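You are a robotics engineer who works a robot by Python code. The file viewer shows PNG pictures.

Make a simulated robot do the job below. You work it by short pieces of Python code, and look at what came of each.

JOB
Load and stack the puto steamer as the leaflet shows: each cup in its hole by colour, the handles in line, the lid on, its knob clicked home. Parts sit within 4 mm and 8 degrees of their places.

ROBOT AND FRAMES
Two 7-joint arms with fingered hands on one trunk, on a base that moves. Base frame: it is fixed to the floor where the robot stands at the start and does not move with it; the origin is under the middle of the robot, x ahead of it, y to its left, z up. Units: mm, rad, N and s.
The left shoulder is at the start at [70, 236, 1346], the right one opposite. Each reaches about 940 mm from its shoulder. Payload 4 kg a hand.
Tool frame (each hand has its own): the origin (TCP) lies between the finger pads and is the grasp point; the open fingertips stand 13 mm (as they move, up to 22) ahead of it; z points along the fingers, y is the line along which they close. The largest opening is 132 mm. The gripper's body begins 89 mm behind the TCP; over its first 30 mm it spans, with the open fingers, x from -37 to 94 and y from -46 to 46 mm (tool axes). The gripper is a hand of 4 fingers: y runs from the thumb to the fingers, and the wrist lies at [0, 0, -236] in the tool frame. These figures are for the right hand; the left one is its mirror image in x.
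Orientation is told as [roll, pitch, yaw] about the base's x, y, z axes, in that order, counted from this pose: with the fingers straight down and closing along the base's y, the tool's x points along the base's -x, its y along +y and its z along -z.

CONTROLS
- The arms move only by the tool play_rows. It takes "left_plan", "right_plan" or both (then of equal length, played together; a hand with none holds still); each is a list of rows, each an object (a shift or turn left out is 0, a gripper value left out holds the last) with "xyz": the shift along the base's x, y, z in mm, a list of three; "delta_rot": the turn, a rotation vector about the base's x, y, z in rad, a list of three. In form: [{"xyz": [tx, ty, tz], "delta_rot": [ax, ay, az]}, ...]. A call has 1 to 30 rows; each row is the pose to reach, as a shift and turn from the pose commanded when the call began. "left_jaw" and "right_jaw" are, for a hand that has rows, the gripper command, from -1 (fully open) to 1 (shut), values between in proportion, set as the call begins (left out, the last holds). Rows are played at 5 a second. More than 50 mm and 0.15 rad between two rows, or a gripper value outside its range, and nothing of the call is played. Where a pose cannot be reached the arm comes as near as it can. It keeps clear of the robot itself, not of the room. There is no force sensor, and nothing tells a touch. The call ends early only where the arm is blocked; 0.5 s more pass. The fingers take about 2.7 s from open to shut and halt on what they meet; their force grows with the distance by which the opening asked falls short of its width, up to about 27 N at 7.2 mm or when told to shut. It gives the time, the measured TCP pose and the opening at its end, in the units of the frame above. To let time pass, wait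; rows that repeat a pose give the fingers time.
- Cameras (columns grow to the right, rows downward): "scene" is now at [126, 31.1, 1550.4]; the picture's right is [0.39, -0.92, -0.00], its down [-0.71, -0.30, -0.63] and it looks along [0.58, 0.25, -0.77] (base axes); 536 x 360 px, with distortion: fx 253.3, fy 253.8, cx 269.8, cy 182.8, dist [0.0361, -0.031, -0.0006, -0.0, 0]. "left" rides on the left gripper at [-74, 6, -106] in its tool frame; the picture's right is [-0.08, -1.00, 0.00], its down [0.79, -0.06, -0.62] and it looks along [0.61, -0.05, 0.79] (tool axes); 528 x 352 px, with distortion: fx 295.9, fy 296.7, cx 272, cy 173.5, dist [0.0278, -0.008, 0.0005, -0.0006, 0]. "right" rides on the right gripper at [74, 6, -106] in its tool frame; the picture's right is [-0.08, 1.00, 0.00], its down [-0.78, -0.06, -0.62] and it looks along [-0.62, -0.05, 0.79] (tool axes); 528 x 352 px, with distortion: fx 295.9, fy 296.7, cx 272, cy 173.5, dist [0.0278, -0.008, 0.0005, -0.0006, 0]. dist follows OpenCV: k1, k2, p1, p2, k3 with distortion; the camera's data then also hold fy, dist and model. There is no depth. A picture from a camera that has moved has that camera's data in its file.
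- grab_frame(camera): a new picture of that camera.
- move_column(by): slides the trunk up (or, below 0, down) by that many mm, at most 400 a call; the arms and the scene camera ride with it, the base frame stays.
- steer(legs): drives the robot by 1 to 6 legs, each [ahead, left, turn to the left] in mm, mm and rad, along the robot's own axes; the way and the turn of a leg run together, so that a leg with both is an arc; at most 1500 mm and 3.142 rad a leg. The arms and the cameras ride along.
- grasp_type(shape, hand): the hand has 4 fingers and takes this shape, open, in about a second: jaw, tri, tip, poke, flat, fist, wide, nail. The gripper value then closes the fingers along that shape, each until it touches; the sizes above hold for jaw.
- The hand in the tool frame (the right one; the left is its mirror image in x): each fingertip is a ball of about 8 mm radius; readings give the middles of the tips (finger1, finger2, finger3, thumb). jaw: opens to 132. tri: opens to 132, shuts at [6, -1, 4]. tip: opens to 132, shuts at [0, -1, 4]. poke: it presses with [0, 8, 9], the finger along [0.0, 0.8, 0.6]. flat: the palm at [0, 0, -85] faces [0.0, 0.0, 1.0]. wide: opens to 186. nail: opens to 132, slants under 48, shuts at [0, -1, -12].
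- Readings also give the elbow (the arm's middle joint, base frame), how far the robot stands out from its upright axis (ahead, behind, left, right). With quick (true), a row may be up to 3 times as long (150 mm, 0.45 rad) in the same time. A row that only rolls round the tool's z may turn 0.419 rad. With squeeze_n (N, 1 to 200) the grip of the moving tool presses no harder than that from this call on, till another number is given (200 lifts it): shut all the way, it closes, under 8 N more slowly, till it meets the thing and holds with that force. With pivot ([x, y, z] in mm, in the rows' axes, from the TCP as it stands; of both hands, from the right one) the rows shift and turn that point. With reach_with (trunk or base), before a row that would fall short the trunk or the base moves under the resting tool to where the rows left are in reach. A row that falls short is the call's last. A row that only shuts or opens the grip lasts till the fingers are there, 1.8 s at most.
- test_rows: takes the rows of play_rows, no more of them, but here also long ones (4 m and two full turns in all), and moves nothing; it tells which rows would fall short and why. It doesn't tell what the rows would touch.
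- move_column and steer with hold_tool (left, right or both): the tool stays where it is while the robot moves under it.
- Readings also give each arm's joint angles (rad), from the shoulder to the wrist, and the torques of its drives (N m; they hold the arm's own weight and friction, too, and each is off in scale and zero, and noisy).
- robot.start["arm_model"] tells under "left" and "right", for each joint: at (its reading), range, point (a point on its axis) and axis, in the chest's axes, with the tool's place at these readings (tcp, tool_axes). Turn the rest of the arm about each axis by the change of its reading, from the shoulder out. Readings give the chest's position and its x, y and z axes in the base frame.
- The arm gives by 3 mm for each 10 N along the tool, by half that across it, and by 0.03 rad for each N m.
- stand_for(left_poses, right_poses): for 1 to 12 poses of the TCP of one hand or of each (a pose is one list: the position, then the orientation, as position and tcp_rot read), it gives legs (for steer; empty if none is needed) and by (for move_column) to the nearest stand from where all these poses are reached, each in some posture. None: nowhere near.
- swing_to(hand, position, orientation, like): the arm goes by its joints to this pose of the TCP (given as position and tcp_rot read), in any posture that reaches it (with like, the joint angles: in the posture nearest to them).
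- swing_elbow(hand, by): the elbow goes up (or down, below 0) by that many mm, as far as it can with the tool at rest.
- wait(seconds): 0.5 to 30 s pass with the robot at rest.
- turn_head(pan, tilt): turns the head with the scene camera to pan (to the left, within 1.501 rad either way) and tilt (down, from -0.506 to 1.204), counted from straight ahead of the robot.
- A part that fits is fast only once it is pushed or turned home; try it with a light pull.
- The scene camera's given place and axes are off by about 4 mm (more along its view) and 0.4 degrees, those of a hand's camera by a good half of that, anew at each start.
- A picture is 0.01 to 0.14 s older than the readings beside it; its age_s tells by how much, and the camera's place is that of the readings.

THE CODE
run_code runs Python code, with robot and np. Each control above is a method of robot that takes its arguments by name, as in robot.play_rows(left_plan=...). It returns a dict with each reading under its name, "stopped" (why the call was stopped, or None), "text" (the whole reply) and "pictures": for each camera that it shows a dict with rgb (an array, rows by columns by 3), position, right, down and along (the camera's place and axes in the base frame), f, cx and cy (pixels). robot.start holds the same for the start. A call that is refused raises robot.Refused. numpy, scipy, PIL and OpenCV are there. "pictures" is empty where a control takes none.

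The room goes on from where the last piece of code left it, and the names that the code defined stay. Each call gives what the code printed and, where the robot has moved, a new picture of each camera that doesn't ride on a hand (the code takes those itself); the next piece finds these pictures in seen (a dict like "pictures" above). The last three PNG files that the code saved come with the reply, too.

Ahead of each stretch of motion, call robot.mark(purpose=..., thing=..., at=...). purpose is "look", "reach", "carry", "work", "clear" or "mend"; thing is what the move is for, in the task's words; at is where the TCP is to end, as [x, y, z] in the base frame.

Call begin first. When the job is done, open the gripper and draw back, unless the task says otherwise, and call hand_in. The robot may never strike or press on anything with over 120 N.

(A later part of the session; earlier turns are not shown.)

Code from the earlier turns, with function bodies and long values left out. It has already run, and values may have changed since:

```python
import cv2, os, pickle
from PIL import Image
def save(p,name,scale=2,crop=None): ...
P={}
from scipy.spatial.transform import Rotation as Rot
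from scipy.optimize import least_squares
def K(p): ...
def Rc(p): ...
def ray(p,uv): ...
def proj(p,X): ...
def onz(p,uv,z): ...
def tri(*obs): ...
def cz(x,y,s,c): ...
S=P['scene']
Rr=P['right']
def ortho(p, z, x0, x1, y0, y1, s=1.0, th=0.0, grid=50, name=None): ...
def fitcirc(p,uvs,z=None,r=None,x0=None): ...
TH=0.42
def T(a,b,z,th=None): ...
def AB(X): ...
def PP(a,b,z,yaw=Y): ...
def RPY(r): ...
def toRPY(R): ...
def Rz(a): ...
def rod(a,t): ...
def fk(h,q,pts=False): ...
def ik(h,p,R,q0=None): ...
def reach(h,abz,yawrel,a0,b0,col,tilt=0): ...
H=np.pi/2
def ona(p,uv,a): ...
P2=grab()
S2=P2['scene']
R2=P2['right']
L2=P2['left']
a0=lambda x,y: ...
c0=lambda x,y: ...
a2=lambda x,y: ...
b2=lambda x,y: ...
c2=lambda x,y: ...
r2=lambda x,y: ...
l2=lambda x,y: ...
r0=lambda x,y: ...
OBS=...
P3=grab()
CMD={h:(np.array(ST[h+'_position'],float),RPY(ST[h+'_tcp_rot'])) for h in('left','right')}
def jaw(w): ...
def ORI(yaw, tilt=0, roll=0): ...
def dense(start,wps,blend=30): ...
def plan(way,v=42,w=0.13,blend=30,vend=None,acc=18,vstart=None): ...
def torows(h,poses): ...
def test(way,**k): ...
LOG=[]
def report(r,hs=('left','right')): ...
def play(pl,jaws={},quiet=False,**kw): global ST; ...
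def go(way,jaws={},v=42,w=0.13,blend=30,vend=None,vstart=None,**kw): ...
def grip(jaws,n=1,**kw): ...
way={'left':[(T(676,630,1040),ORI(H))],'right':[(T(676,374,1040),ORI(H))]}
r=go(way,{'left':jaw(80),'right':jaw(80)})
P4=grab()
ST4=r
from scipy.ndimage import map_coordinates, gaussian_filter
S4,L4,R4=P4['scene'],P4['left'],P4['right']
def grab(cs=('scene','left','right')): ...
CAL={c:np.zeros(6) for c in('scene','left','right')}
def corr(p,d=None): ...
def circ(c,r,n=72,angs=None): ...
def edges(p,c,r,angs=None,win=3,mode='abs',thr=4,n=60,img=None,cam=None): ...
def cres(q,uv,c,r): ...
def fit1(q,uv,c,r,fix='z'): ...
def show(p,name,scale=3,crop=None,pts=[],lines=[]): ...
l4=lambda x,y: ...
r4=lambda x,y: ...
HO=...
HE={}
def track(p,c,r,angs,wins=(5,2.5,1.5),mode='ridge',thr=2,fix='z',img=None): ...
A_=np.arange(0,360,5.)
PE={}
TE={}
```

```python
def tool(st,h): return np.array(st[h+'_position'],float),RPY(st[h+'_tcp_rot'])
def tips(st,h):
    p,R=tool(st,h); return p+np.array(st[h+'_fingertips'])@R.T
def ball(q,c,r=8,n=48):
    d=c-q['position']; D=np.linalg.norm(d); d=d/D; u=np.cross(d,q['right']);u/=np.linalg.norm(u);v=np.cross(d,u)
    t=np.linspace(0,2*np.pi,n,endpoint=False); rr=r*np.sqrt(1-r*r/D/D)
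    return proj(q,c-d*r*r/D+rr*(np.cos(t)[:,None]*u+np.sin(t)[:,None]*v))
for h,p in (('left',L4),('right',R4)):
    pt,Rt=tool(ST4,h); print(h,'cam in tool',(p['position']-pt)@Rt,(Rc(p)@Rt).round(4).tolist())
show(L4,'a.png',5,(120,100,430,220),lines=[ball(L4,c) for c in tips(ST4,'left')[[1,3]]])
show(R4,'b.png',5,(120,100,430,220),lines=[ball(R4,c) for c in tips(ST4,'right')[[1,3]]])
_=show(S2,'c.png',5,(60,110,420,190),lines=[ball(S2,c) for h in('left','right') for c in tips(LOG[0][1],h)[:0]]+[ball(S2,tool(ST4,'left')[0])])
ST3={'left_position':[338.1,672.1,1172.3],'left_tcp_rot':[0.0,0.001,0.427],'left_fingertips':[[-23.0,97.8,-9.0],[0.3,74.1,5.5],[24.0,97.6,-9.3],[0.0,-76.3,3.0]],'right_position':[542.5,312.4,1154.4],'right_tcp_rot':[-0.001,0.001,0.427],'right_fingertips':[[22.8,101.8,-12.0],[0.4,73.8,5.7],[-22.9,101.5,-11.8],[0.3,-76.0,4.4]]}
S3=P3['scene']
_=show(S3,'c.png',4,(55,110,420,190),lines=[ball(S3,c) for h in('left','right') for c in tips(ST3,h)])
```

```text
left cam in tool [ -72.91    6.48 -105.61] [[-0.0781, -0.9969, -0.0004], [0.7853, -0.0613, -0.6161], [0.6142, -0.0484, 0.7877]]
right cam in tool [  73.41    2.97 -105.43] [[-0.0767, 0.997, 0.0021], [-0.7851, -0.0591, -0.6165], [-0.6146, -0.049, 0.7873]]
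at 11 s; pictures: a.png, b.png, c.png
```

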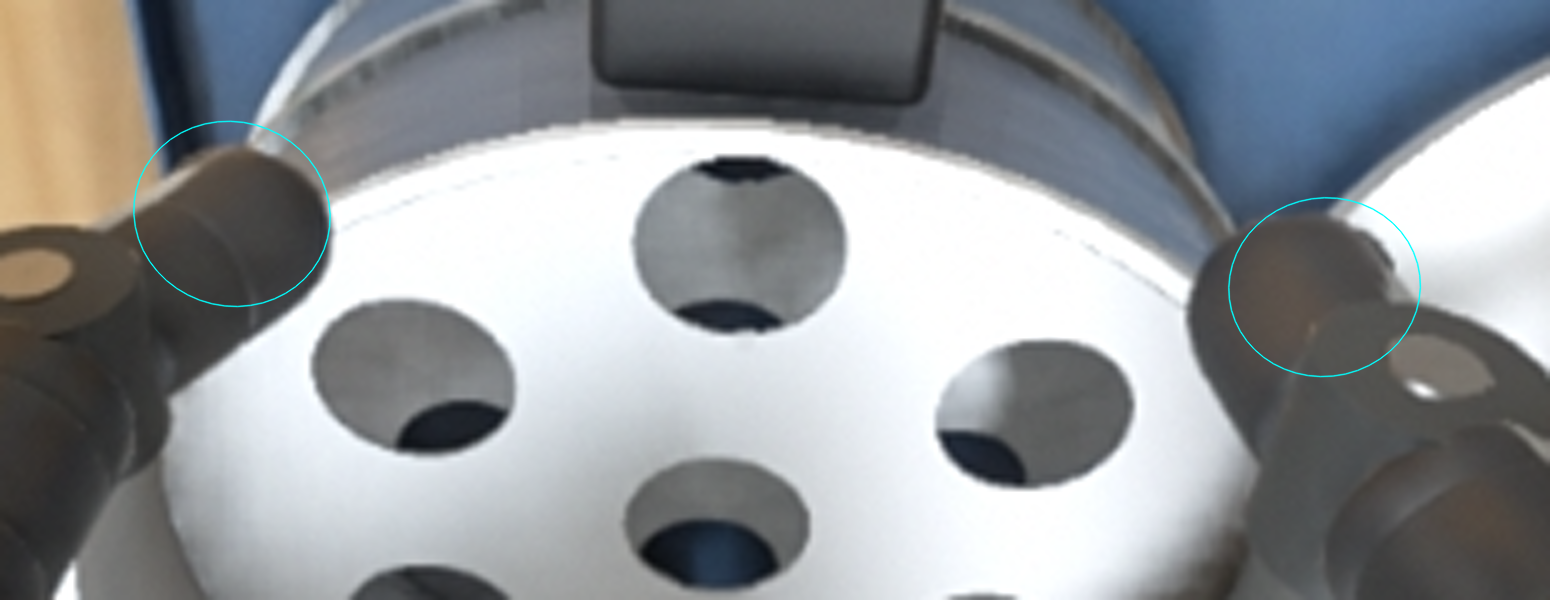

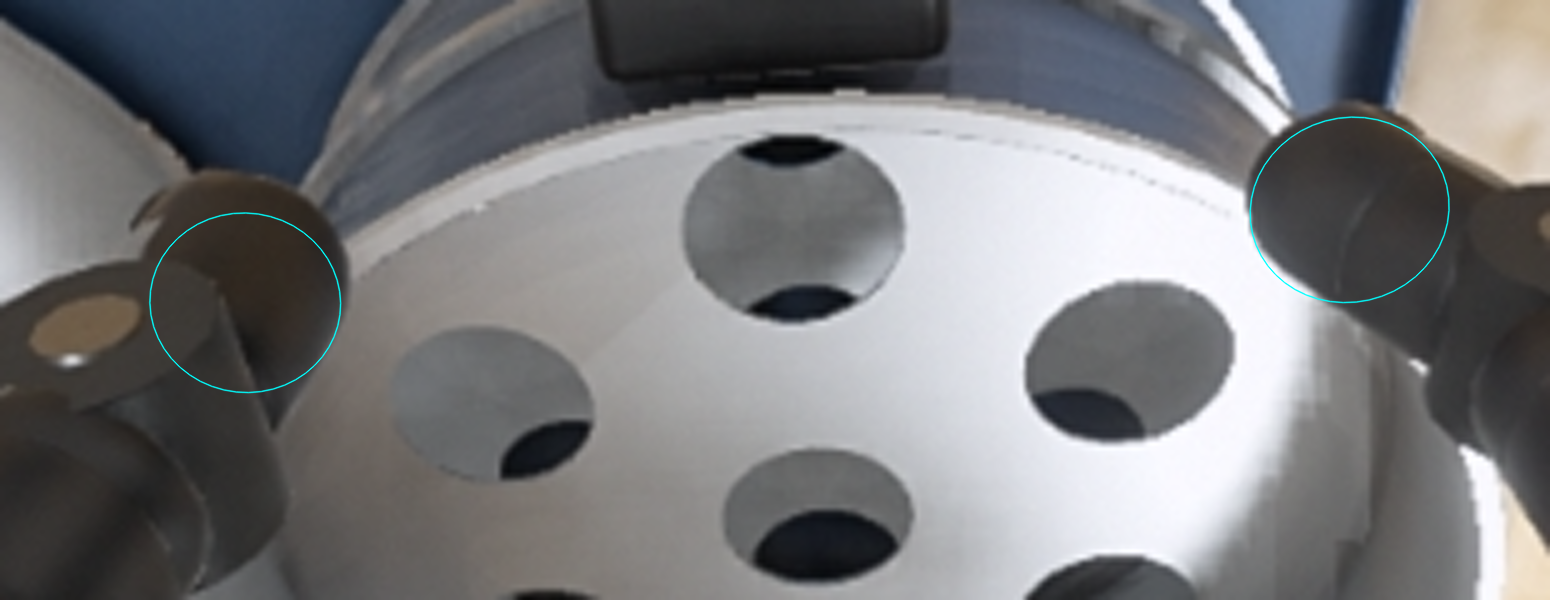

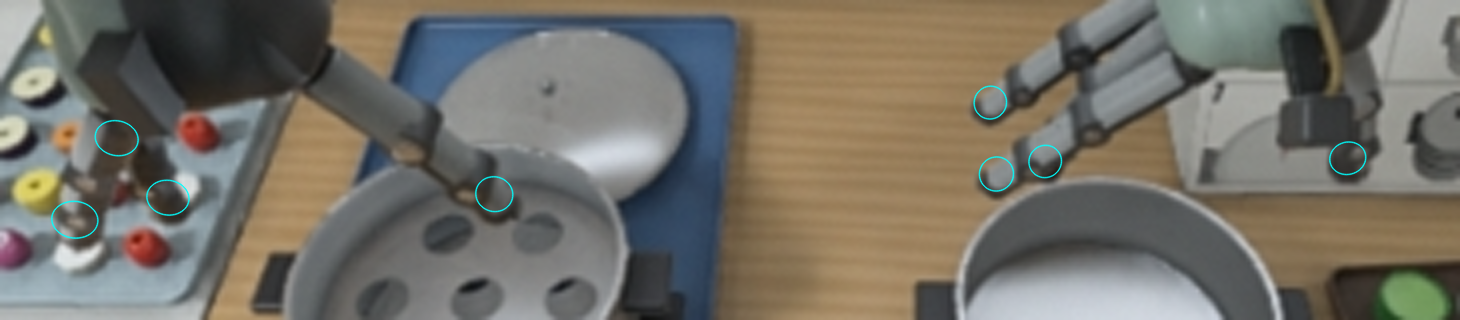

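```python
np.set_printoptions(precision=2,suppress=True,linewidth=160)
for st,Pn in ((robot.start,P),(ST3,P3),(ST4,P4)):
    for h in('left','right'):
        pt,Rt=tool(st,h); p=Pn[h]; print(h,(p['position']-pt)@Rt,((Rc(p)@Rt)*1000).round(1).ravel())
r=robot.grab_frame(camera='right'); print(r['text']); print(r.keys())
print(robot.start['text'][:200])
```

```text
left [ -73.79    5.24 -106.51] [ -76.4 -997.1   -3.9  785.3  -57.8 -616.4  614.3  -50.1  787.5]
right [  73.7     6.28 -104.12] [ -78.   997.     2.  -785.4  -60.2 -616.1 -614.1  -49.6  787.7]
left [ -75.11    5.22 -106.28] [ -79.2 -996.9    1.3  783.8  -63.1 -617.8  615.9  -47.9  786.4]
right [  72.56    6.06 -103.73] [ -78.5  996.9   -0.8 -785.4  -62.4 -615.9 -614.   -47.7  787.8]
left [ -72.91    6.48 -105.61] [ -78.1 -996.9   -0.4  785.3  -61.3 -616.1  614.2  -48.4  787.7]
right [  73.41    2.97 -105.43] [ -76.7  997.     2.1 -785.1  -59.1 -616.5 -614.6  -49.   787.3]
taken
dict_keys(['stopped', 'text', 'taken', 'pictures'])
clock: 0.0
left_position: [417.6, 245.9, 1172.1]
left_tcp_rot: [0.002, 0.003, 0.001]
left_opening: 131.8
left_shape: jaw
left_fingertips: [[-23.8, 74.1, 5.6], [0.3, 74.1, 5.5], [23.1, 74.7, 5.5], [0.4
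at 11 s; pictures: none, as the robot has not moved
```

```python
class BA:
    def __init__(s): s.x0={}; s.sig={}; s.mu={}; s.fs=[]; s.pics={}
    def var(s,n,x0,sig=None,mu=None):
        s.x0[n]=np.atleast_1d(np.array(x0,float))
        if sig is not None: s.sig[n]=np.array(sig,float)*np.ones_like(s.x0[n]); s.mu[n]=s.x0[n].copy() if mu is None else np.array(mu,float)
    def pic(s,p):
        k='pic%d'%id(p)
        if k not in s.pics:
            s.pics[k]=p; s.var(k,np.zeros(6),[.7]*3+[1.5]*3)
            c=p['cam']
            if c not in s.x0: s.var(c,CAL[c],([2.5,2.5,4]+[4.5]*3) if c=='scene' else ([1.5,1.5,2.5]+[2.7]*3),np.zeros(6))
        return k
    def add(s,p,deps,f,name=''): s.fs.append((s.pic(p) if p is not None else None,deps,f,name))
    def point(s,p,uv,deps,g,sig=.6,name=''): s.add(p,deps,lambda q,V:(proj(q,g(V))-uv).ravel()/sig,name)
    def circle(s,p,uv,deps,g,sig=.25,neff=6,name=''):
        if len(uv)>4: s.add(p,deps,lambda q,V:cres(q,uv,*g(V))/sig*min(1,np.sqrt(neff/len(uv))),name)
    def cam(s,k,V): return None if k is None else corr(s.pics[k],V[s.pics[k]['cam']]+V[k])
    def solve(s,it=8):
        V={k:v.copy() for k,v in s.x0.items()}; off={};n=0
        for k in V: off[k]=n;n+=len(V[k])
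        for _ in range(it):
            Hs=np.zeros((n,n));g=np.zeros(n)
            for k in s.sig:
                i=np.arange(off[k],off[k]+len(V[k])); Hs[i,i]+=1/s.sig[k]**2; g[i]+=(V[k]-s.mu[k])/s.sig[k]**2
            for k,deps,f,name in s.fs:
                q=s.cam(k,V); r0=f(q,V); cols=[];J=[]
                for d in deps:
                    for j in range(len(V[d])):
                        V[d][j]+=1e-3; J.append((f(q,V)-r0)/1e-3); V[d][j]-=1e-3; cols.append(off[d]+j)
                if k:
                    for j in range(6):
                        V[k][j]+=1e-3; Jj=(f(s.cam(k,V),V)-r0)/1e-3; V[k][j]-=1e-3
                        J+= [Jj,Jj]; cols+=[off[k]+j,off[s.pics[k]['cam']]+j]
                J=np.array(J).T; w=1/np.sqrt(1+(r0/2)**2) if _>1 else np.ones_like(r0)
                Hs[np.ix_(cols,cols)]+=J.T@(J*w[:,None]); g[cols]+=J.T@(w*r0)
            dx=-np.linalg.solve(Hs+1e-8*np.eye(n),g)
            for k in V: V[k]=V[k]+dx[off[k]:off[k]+len(V[k])]
            if abs(dx).max()<.02: break
        C=np.sqrt(np.diag(np.linalg.inv(Hs+1e-8*np.eye(n)))); s.V=V; s.sd={k:C[off[k]:off[k]+len(V[k])] for k in V}; s.x0=V
        return V
    def q(s,p): return s.cam('pic%d'%id(p),s.V)
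    def out(s,ks):
        for k in ks: print(k,s.V[k],'+-',s.sd[k])
HD={'c':(0,0),'l':(66,90),'r':(66,-90),'bl':(66,30),'br':(66,-30),'fl':(66,150),'fr':(66,-150)}
def hole(t,k,pitch=66.):
    rr,an=HD[k]; an=np.radians(an+t[3]); rr*=pitch/66
    return T(t[0]+rr*np.cos(an),t[1]+rr*np.sin(an),t[2])
B=BA()
B.var('t1',[675.3,500,935,0]);B.var('pitch',66);B.var('hr',18.1);B.var('rimh',38);B.var('rimr',110);B.var('rimo',111.5);B.var('pot',[669,53,940])
for k in HO:
    for cam,p in(('left',L4),('right',R4),('scene',S2)):
        B.circle(p,HE[k,cam],['t1','pitch','hr'],lambda V,k=k:(hole(V['t1'],k,V['pitch'][0]),V['hr'][0]),neff=4)
for n,p in(('S',S),('S2',S2),('S4',S4),('R2',R2)): B.circle(p,PE[n],['pot','rimr'],lambda V:(T(*V['pot']),V['rimr'][0]),sig=.3 if n!='R2' else .5)
for n,p in(('S',S),('S2',S2)): B.circle(p,TE[n],['t1','rimh','rimr'],lambda V:(T(*(V['t1'][:3]+[0,0,V['rimh'][0]])),V['rimr'][0]),sig=.35)
for n,p,ang in [('L4',L4,A_[(A_>195)&(A_<345)|(A_>62)&(A_<118)]),('R4',R4,A_[(A_>15)&(A_<165)|(A_>240)&(A_<300)]),('L2',L2,A_[(A_>125)&(A_<235)])]:
    c,r_,e=track(p,T(675,500,973),111.5,ang,mode='down',thr=4); TE[n]=e; print(n,AB(c),r_,len(e))
    B.circle(p,e,['t1','rimh','rimo'],lambda V:(T(*(V['t1'][:3]+[0,0,V['rimh'][0]])),V['rimo'][0]),sig=.6)
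OBS['stud']+=[l4(1413,622),r4(187,600)]
for k,o in OBS.items():
    if k.startswith('h_'): continue
    B.var(k,AB(tri(*o)[0]))
    for p,uv in o: B.point(p,uv,[k],lambda V,k=k:T(*V[k]),sig=.5 if p['cam']=='scene' else .8)
V=B.solve(); B.out(['scene','left','right','t1','pitch','hr','rimh','rimr','rimo','pot']+[k for k in OBS if k in V])
for p in (S,S2,S4,Rr,R2,R4,L2,L4): print(p['cam'],V['pic%d'%id(p)])
```

```text
L4 [676.46 496.62 973.  ] 112.6165966047149 35
R4 [676.21 502.85 973.  ] 113.87074597813404 30
L2 [675.06 502.23 973.  ] 112.89639749858898 21
scene [ 0.88 -2.96  2.58 -1.13  3.   -5.01] +- [1.38 1.7  1.64 2.27 1.83 1.79]
left [-0.18 -1.2  -2.64  0.87 -3.64 -1.41] +- [0.84 1.05 1.32 1.83 1.89 1.81]
right [-0.82  0.71  2.45  3.31  0.72 -0.2 ] +- [0.9  1.04 1.35 1.78 1.9  1.65]
t1 [677.23 501.1  937.45   0.11] +- [0.74 0.69 1.52 0.11]
pitch [65.61] +- [0.21]
hr [18.07] +- [0.07]
rimh [39.18] +- [0.24]
rimr [108.97] +- [0.31]
rimo [111.61] +- [0.39]
pot [671.36  53.69 943.46] +- [1.18 0.97 1.75]
potL_back [696.74 192.41 930.67] +- [2.13 1.39 3.48]
potL_front [651.94 192.83 930.17] +- [1.66 1.31 3.14]
potR_back [691.37 -84.43 928.85] +- [2.26 1.89 3.72]
potR_front [646.63 -83.53 928.69] +- [1.8  1.77 3.39]
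t1R_back [701.31 363.34 960.06] +- [4.29 2.44 5.42]
t1R_front [655.05 362.72 961.92] +- [3.73 2.34 5.19]
t2R_back [697.21 360.89 913.06] +- [4.4  2.52 6.  ]
stud [902.65 495.61 917.63] +- [1.56 1.07 1.81]
g1 [ 705.38 -182.35  893.04] +- [2.32 2.38 3.66]
g2 [ 635.5  -175.93  896.12] +- [1.73 2.07 3.13]
w1 [ 707.64 -249.26  893.87] +- [2.26 2.6  3.38]
w2 [ 698.74 -303.27  897.37] +- [2.72 1.78 2.91]
y2 [ 711.71 -379.89  895.85] +- [3.06 2.17 3.17]
p3 [ 730.14 -449.59  894.6 ] +- [3.42 2.65 3.44]
y3 [ 643.65 -453.01  898.01] +- [3.01 2.58 3.42]
w3 [ 641.31 -317.25  897.53] +- [2.5  1.76 2.89]
p1 [ 632.66 -240.89  895.1 ] +- [3.29 2.96 4.8 ]
y1 [ 567.71 -188.92  895.77] +- [2.75 2.53 4.58]
p2 [ 577.06 -256.49  897.83] +- [2.05 1.47 2.65]
g3 [ 573.55 -320.36  898.36] +- [2.22 1.68 2.86]
g4 [ 565.7  -396.19  898.2 ] +- [2.44 2.1  3.18]
w4 [ 581.74 -454.12  895.82] +- [2.77 2.71 3.55]
knob [ 633.9  -373.79  887.17] +- [2.68 2.06 3.16]
tray_fl [556.11 645.7  870.71] +- [1.03 1.55 2.64]
corner_l [497.85 733.8  864.47] +- [1.2  2.19 3.28]
leaf_bl [832.41 -42.27 862.72] +- [4.9  2.11 6.09]
scene [-0.07 -0.05 -0.13  0.19  0.42 -0.67]
scene [ 0.15 -0.11  0.16 -0.07 -0.11  0.03]
scene [-0.   -0.07  0.05 -0.24  0.02  0.08]
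right [ 0.1  -0.13 -0.08 -0.13 -0.21 -0.03]
right [-0.52  0.07  0.08  0.16  0.95  0.18]
right [ 0.24  0.22  0.2   0.99 -0.52 -0.21]
left [ 0.08 -0.3   0.15 -0.51 -0.63 -0.33]
left [-0.12  0.03 -0.36  0.78 -0.49 -0.1 ]
at 11 s; pictures: none, as the robot has not moved
```

```python
for c in CAL: CAL[c]=V[c].copy()
def boxl(q,t,side,r0,r1,w,z0,z1):
    an=np.radians(t[3]); f=lambda a,b,z:T(t[0]+a*np.cos(an)-side*b*np.sin(an),t[1]+a*np.sin(an)+side*b*np.cos(an),z)
    return [proj(q,[f(-w/2,r0,z),f(-w/2,r1,z),f(w/2,r1,z),f(w/2,r0,z)]) for z in(z0,z1)]
t1=V['t1']; pot=np.r_[V['pot'],-1.1]
qL,qR=B.q(L4),B.q(R4)
show(L4,'a.png',9,(215,35,335,135),lines=boxl(qL,t1,1,111,139,45,953,963)+boxl(qL,t1,1,111,139,45,901,911))
show(R4,'b.png',9,(215,30,335,130),lines=boxl(qR,t1,-1,111,139,45,953,963)+boxl(qR,t1,-1,111,139,45,901,911))
_=show(L4,'c.png',10,(185,290,315,352),lines=boxl(qL,pot,1,111,139,45,920,930)+[proj(qL,circ(T(*pot[:2],862),110))])
```

```text
at 11 s; pictures: a.png, b.png, c.png
```

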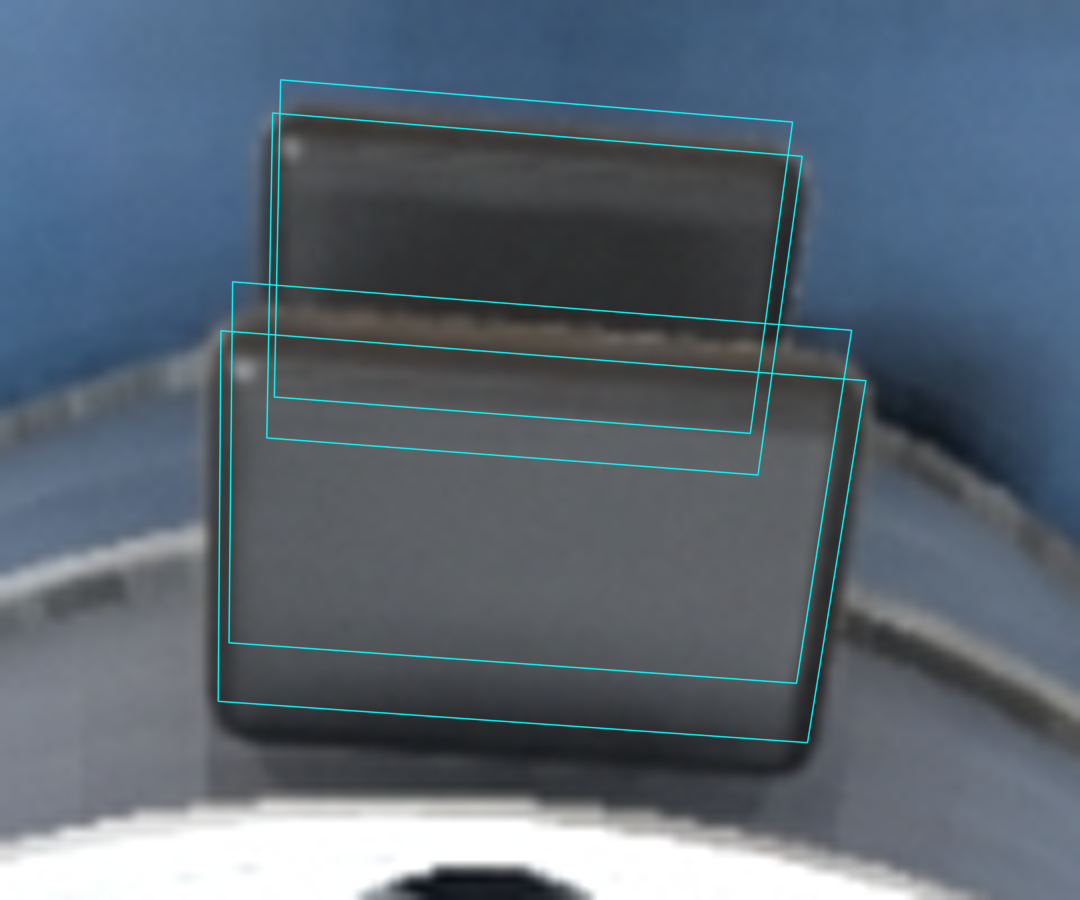

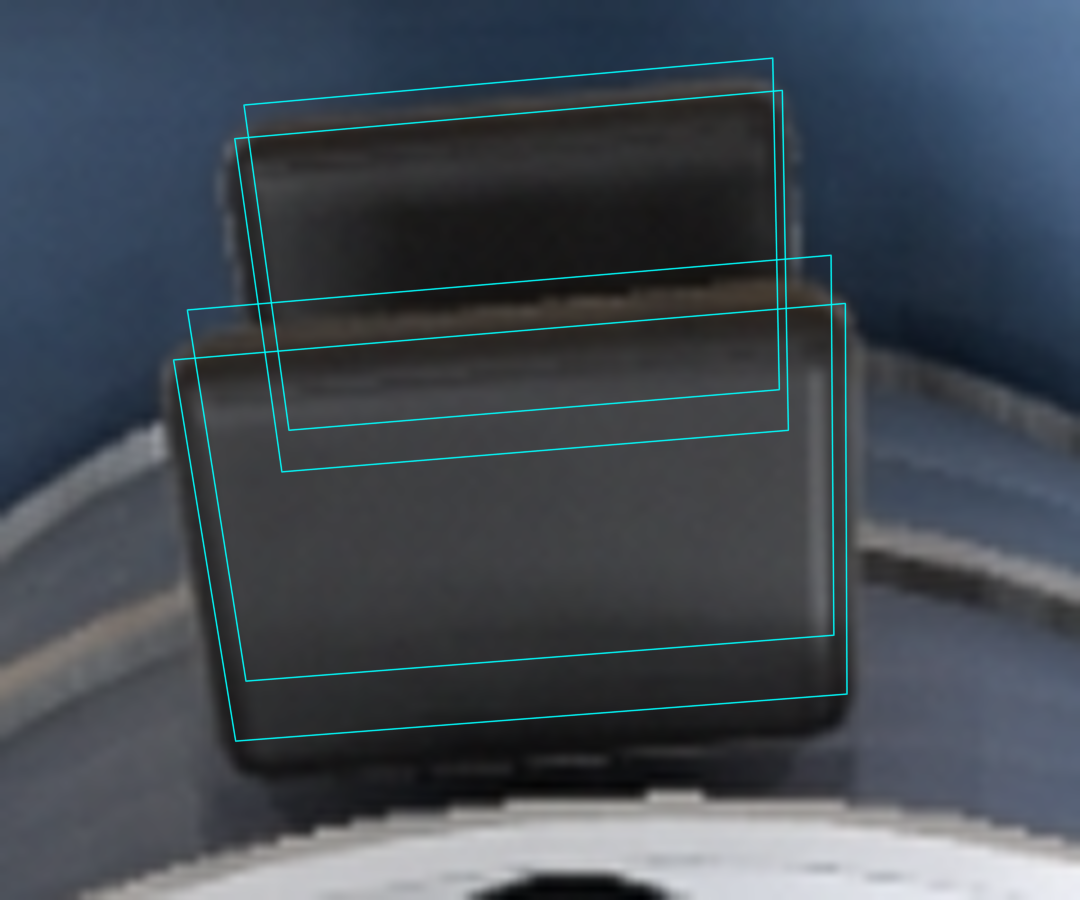

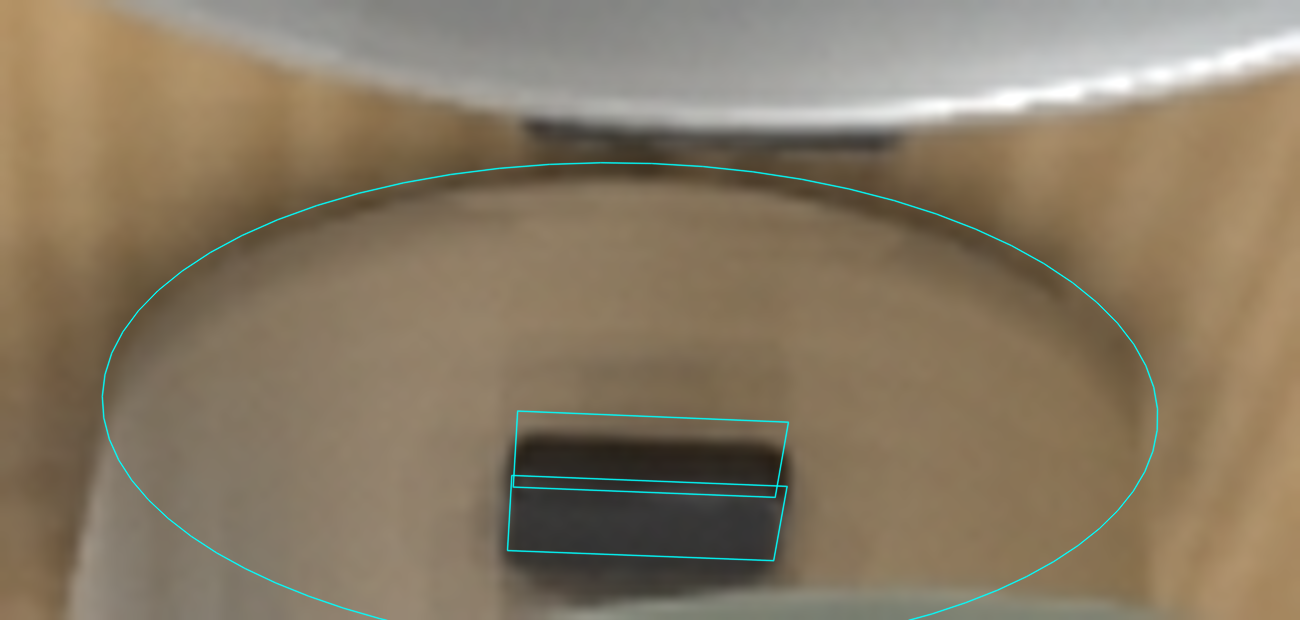

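```python
robot.mark(purpose='reach',thing='upper tier of the stack, by its handles',at=list(T(676.5,375.5,964)))
way={'left':[(T(676.1,627.1,963.5),ORI(H))],'right':[(T(677.2,375.6,964),ORI(H))]}
r=go(way,{'left':jaw(70),'right':jaw(70)},v=30,vend=8)
P5=grab(); ST5=r
r=grip({'left':1,'right':1},n=1,squeeze_n=15); print(r['left_fingertips'],r['right_fingertips'])
P6=grab(); ST6=r
save(np.vstack([np.hstack([P5['left']['rgb'],P5['right']['rgb']]),np.hstack([P6['left']['rgb'],P6['right']['rgb']])]),'a.png',1.5)
```

```text
left abz [676.77 627.69 963.1 ] err [ 0.67  0.59 -0.4 ] rot err [-1.  2.  0.] open 68.9
right abz [677.79 374.69 963.3 ] err [ 0.59 -0.91 -0.7 ] rot err [ 2.  5. -1.] open 71.2
t 12.7 stopped None chest [ 170.73  230.52 1347.7 ]
left abz [676.58 627.78 962.8 ] err [ 0.48  0.68 -0.7 ] rot err [-3.  2.  0.] open 43.4
right abz [677.92 374.74 963.2 ] err [ 0.72 -0.86 -0.8 ] rot err [ 2.  5. -1.] open 42.8
t 14.8 stopped None chest [ 170.82  230.7  1347.7 ]
[[-23.2, 89.1, -2.4], [0.3, 28.4, 5.2], [23.4, 90.1, -2.6], [0.0, -31.7, 3.1]] [[23.0, 90.0, -1.6], [-0.7, 28.1, 5.4], [-23.5, 89.4, -1.1], [0.9, -30.9, 2.8]]
at 15 s; pictures: scene, a.png
```

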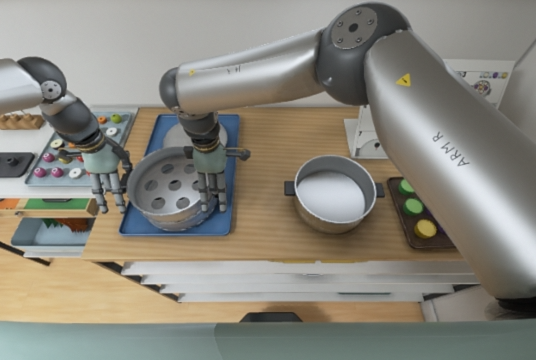

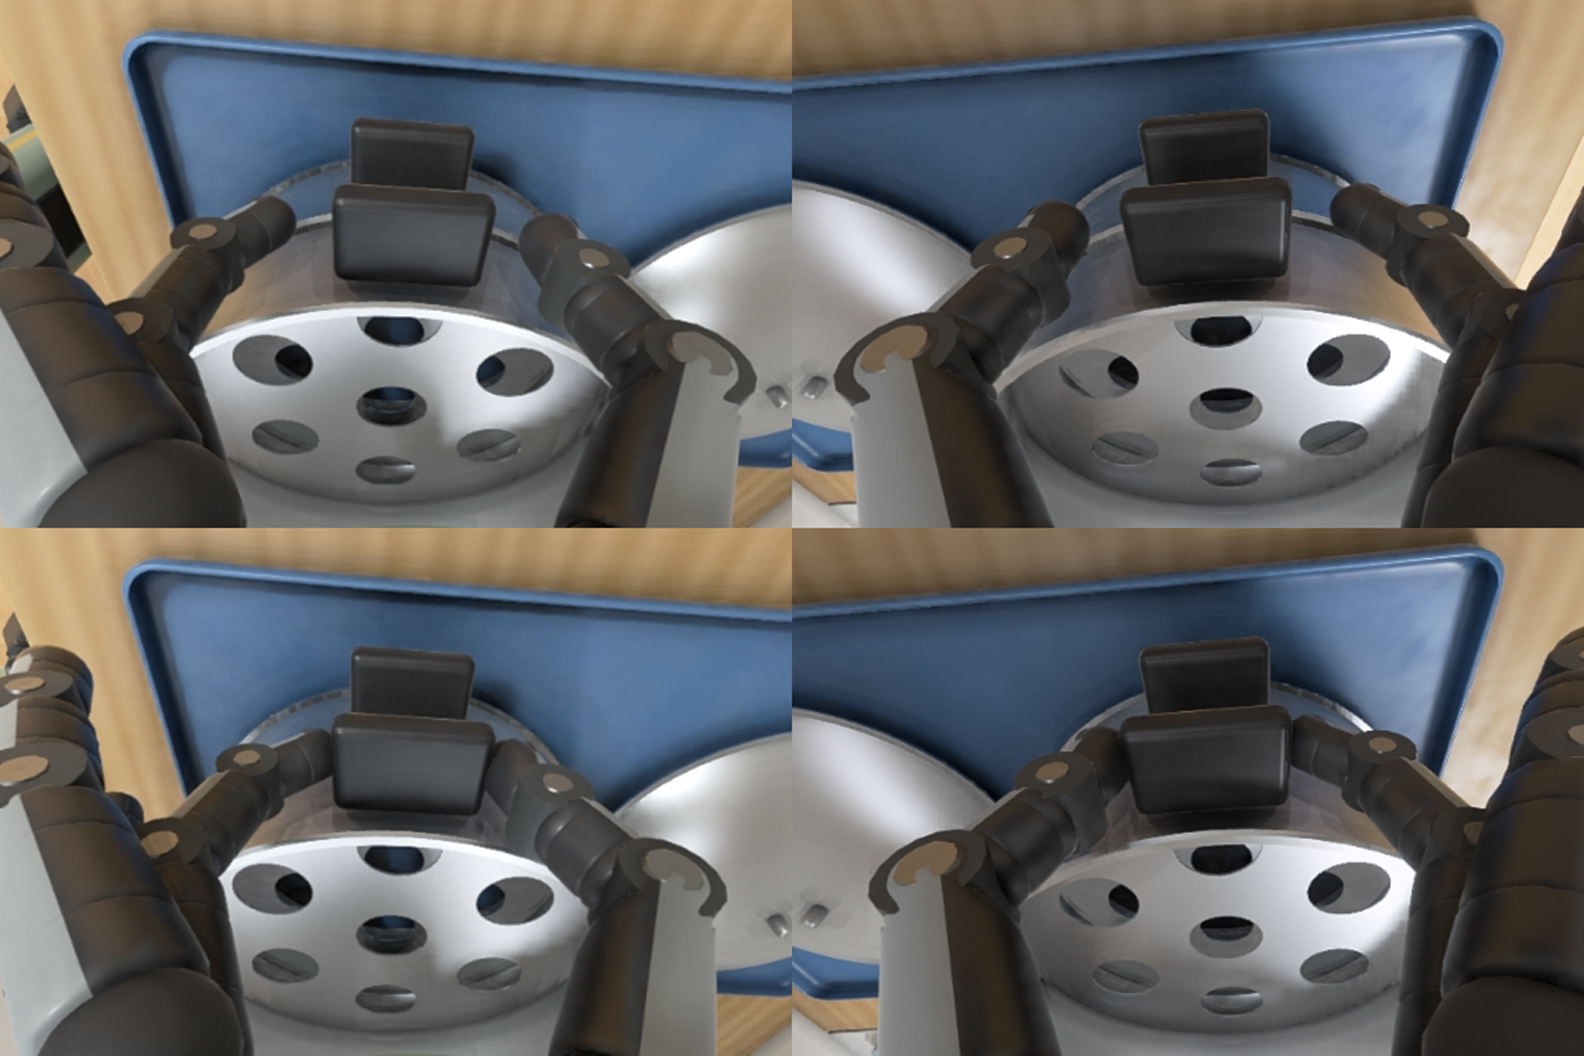

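```python
G0={h:CMD[h] for h in CMD}
def both(dc,z,dyaw=0,c0=None):
    # rigid move of the two-hand hold: centre c0 -> dc (table a,b), lifted by z, turned by dyaw degrees
    c0_=T(c0[0],c0[1],0); R=Rz(np.radians(dyaw))
    return {h:(T(dc[0],dc[1],z)+R@(G0[h][0]-c0_),R@G0[h][1]) for h in G0}
def ways(*ws): return {h:[w[h] for w in ws] for h in ws[0]}
robot.mark(purpose='carry',thing='first tier onto the pot',at=list(T(669,-72,983)))
r=go(ways(both(t1,40,0,t1)),v=16,vstart=6)
P7=grab(); ST7=r
save(np.vstack([np.hstack([P6['left']['rgb'],P6['right']['rgb']]),np.hstack([P7['left']['rgb'],P7['right']['rgb']])]),'a.png',1.5)
save(P7['scene'],'b.png',7,(70,120,260,245))
```

```text
left abz [ 676.88  627.21 1004.6 ] err [0.78 0.11 1.1 ] rot err [-3. -0.  0.] open 43.4
right abz [ 676.31  375.79 1002.9 ] err [-0.89  0.19 -1.1 ] rot err [ 2.  5. -3.] open 42.8
t 16.0 stopped None chest [ 170.37  230.68 1347.7 ]
at 16 s; pictures: scene, a.png, b.png
```

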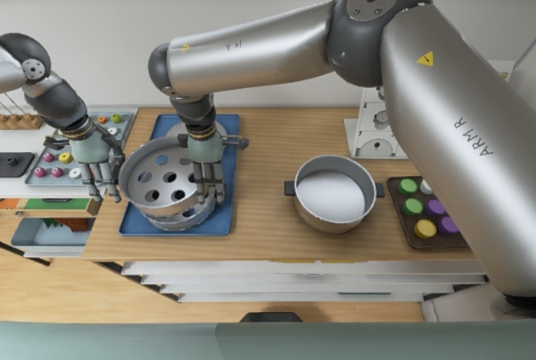

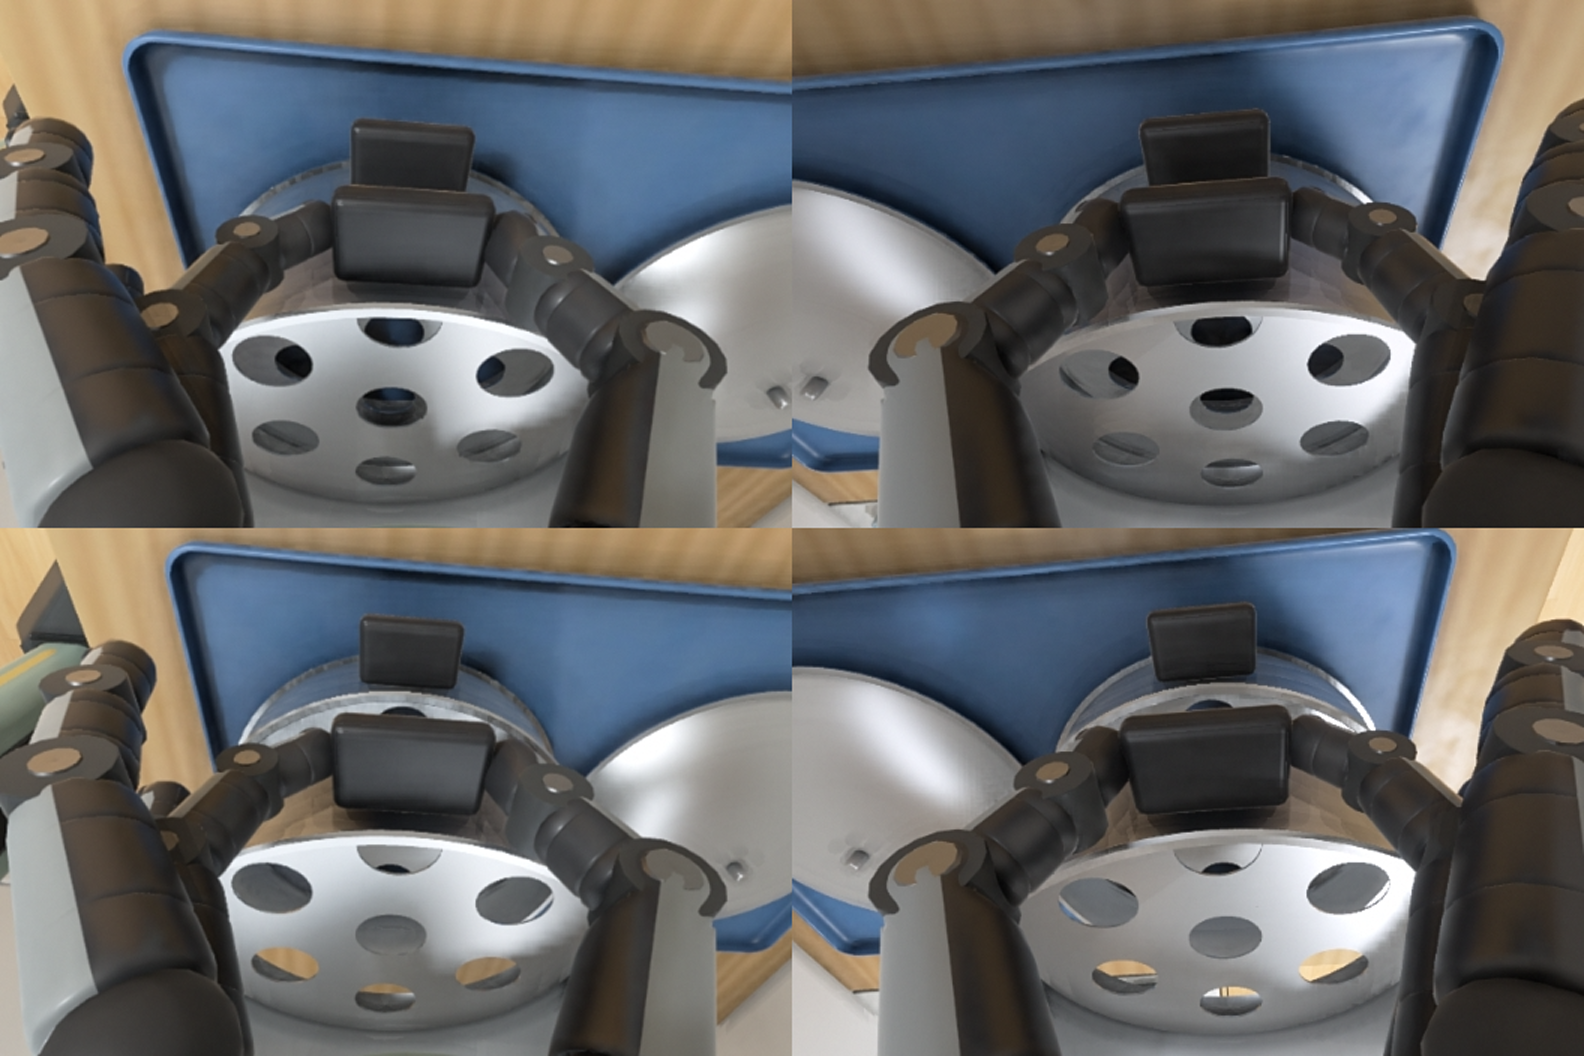

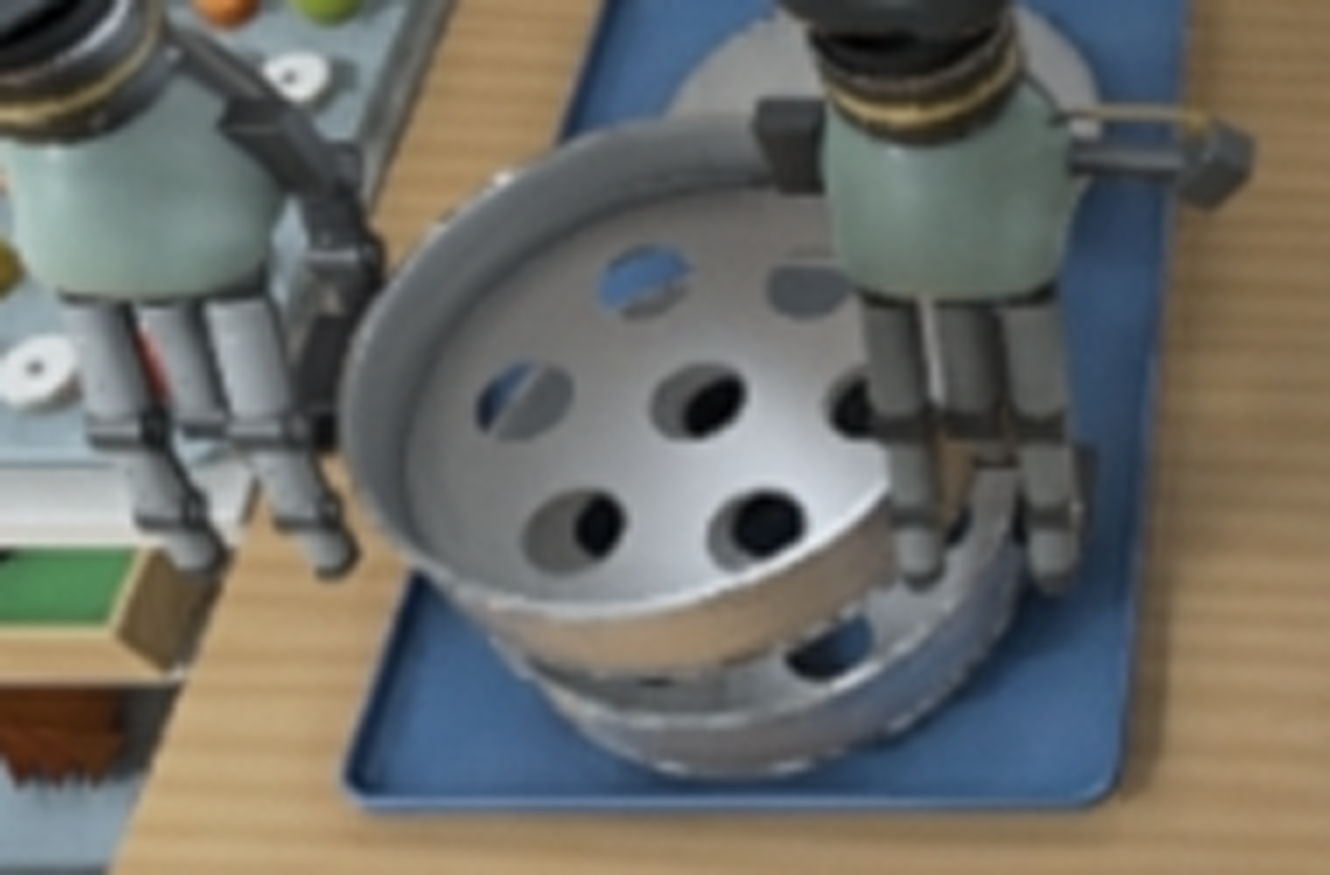

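```python
print(ST7['left_fingertips'],ST7['right_fingertips'])
way=ways(both(t1[:2]+[0,-50],65,0,t1),both(pot[:2]+[0,30],65,-1.2,t1),both(pot,48,-1.2,t1))
test(way,v=36)
print(ST7['text'])
```

```text
[[-22.8, 78.1, 4.4], [0.3, 28.4, 5.2], [23.0, 78.1, 4.7], [0.0, -31.7, 3.1]] [[23.0, 84.3, 2.3], [-0.7, 28.1, 5.4], [-23.4, 84.0, 2.4], [0.9, -30.9, 2.8]]
15 rows: every row is in reach
left fingertips at the last pose, as now bent (base frame): [[460.0, 429.0, 1008.0], [515.0, 428.0, 1007.0], [478.0, 387.0, 1008.0], [570.0, 451.0, 1009.0]]
right fingertips at the last pose, as now bent (base frame): [[571.0, 153.0, 1010.0], [614.0, 196.0, 1007.0], [553.0, 195.0, 1010.0], [668.0, 219.0, 1009.0]]
clock: 16.0
left_position: [362.3, 848.7, 1004.6]
left_tcp_rot: [0.0, 0.003, 1.991]
left_opening: 43.4
left_shape: tip
left_fingertips: [[-22.8, 78.1, 4.4], [0.3, 28.4, 5.2], [23.0, 78.1, 4.7], [0.0, -31.7, 3.1]]
left_joint angles: [1.918, 1.033, -2.149, 1.731, -1.267, 0.127, -0.908]
left_joint torques: [13.48, -6.6, 6.05, -1.25, 0.08, 0.33, 0.0]
left_elbow: [85.1, 857.0, 1397.3]
right_position: [464.3, 618.9, 1002.9]
right_tcp_rot: [0.005, -0.002, 1.988]
right_opening: 42.8
right_shape: tip
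right_fingertips: [[23.0, 84.3, 2.3], [-0.7, 28.1, 5.4], [-23.4, 84.0, 2.4], [0.9, -30.9, 2.8]]
right_joint angles: [1.815, -0.3, -2.054, 1.194, -1.122, 0.417, -0.031]
right_joint torques: [17.36, 3.89, 5.31, -4.45, 0.23, 0.03, -0.09]
right_elbow: [457.3, 338.9, 1412.8]
left joints allow a turn about the tool's z of: [2.094, -3.84]
right joints allow a turn about the tool's z of: [3.142, -1.222]
trunk travel left (down, up): [-825.0, 115.0]
robot x, y, heading: [61.8, 277.2, 0.422]
stands out: [582.0, 288.0, 604.0, 304.0]
chest position: [61.5, 280.1, 1347.7]
chest axes: [[0.9105, 0.4134, -0.0036], [-0.4134, 0.9105, -0.0023], [0.0024, 0.0036, 1.0]]
head pan, tilt: [-0.002, 1.0]
at 16 s; pictures: scene
```

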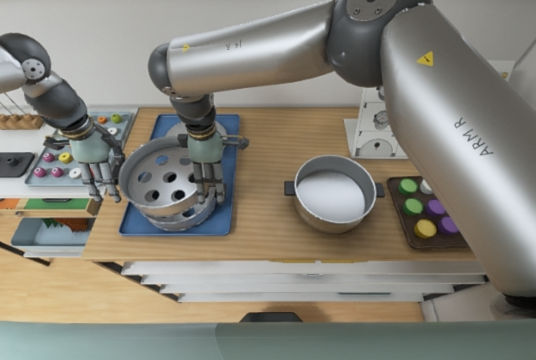

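```python
print(ST5['left_fingertips'],ST5['right_fingertips'])
r=go(way,v=36,blend=40,vend=8,vstart=10)
print(r['left_fingertips'],r['right_fingertips'])
P8=grab(); ST8=r
save(P8['left'],'a.png',3);save(P8['right'],'b.png',3)
save(P8['scene'],'c.png',7,(245,115,435,250))
```

```text
[[-23.1, 103.3, -12.1], [-0.2, 42.6, 5.2], [23.2, 103.4, -13.1], [0.2, -43.5, 4.7]] [[23.2, 101.2, -10.9], [0.0, 42.7, 5.6], [-23.1, 100.9, -11.3], [0.5, -44.6, 4.0]]
left abz [ 671.74  180.15 1012.6 ] err [-1.12  0.47  1.1 ] rot err [-4.  2.  2.] open 43.3
right abz [ 668.21  -72.25 1013.  ] err [-0.48 -0.46  1.  ] rot err [-5.  4.  0.] open 42.7
t 20.4 stopped None chest [ 172.09  225.2  1343.8 ]
[[-22.8, 78.1, 4.4], [0.3, 28.4, 5.2], [23.0, 78.1, 4.7], [-1.1, -30.9, 3.0]] [[23.0, 84.3, 2.3], [-0.7, 28.1, 5.4], [-23.4, 84.0, 2.4], [0.9, -30.9, 2.8]]
at 20 s; pictures: scene, a.png, b.png, c.png
```

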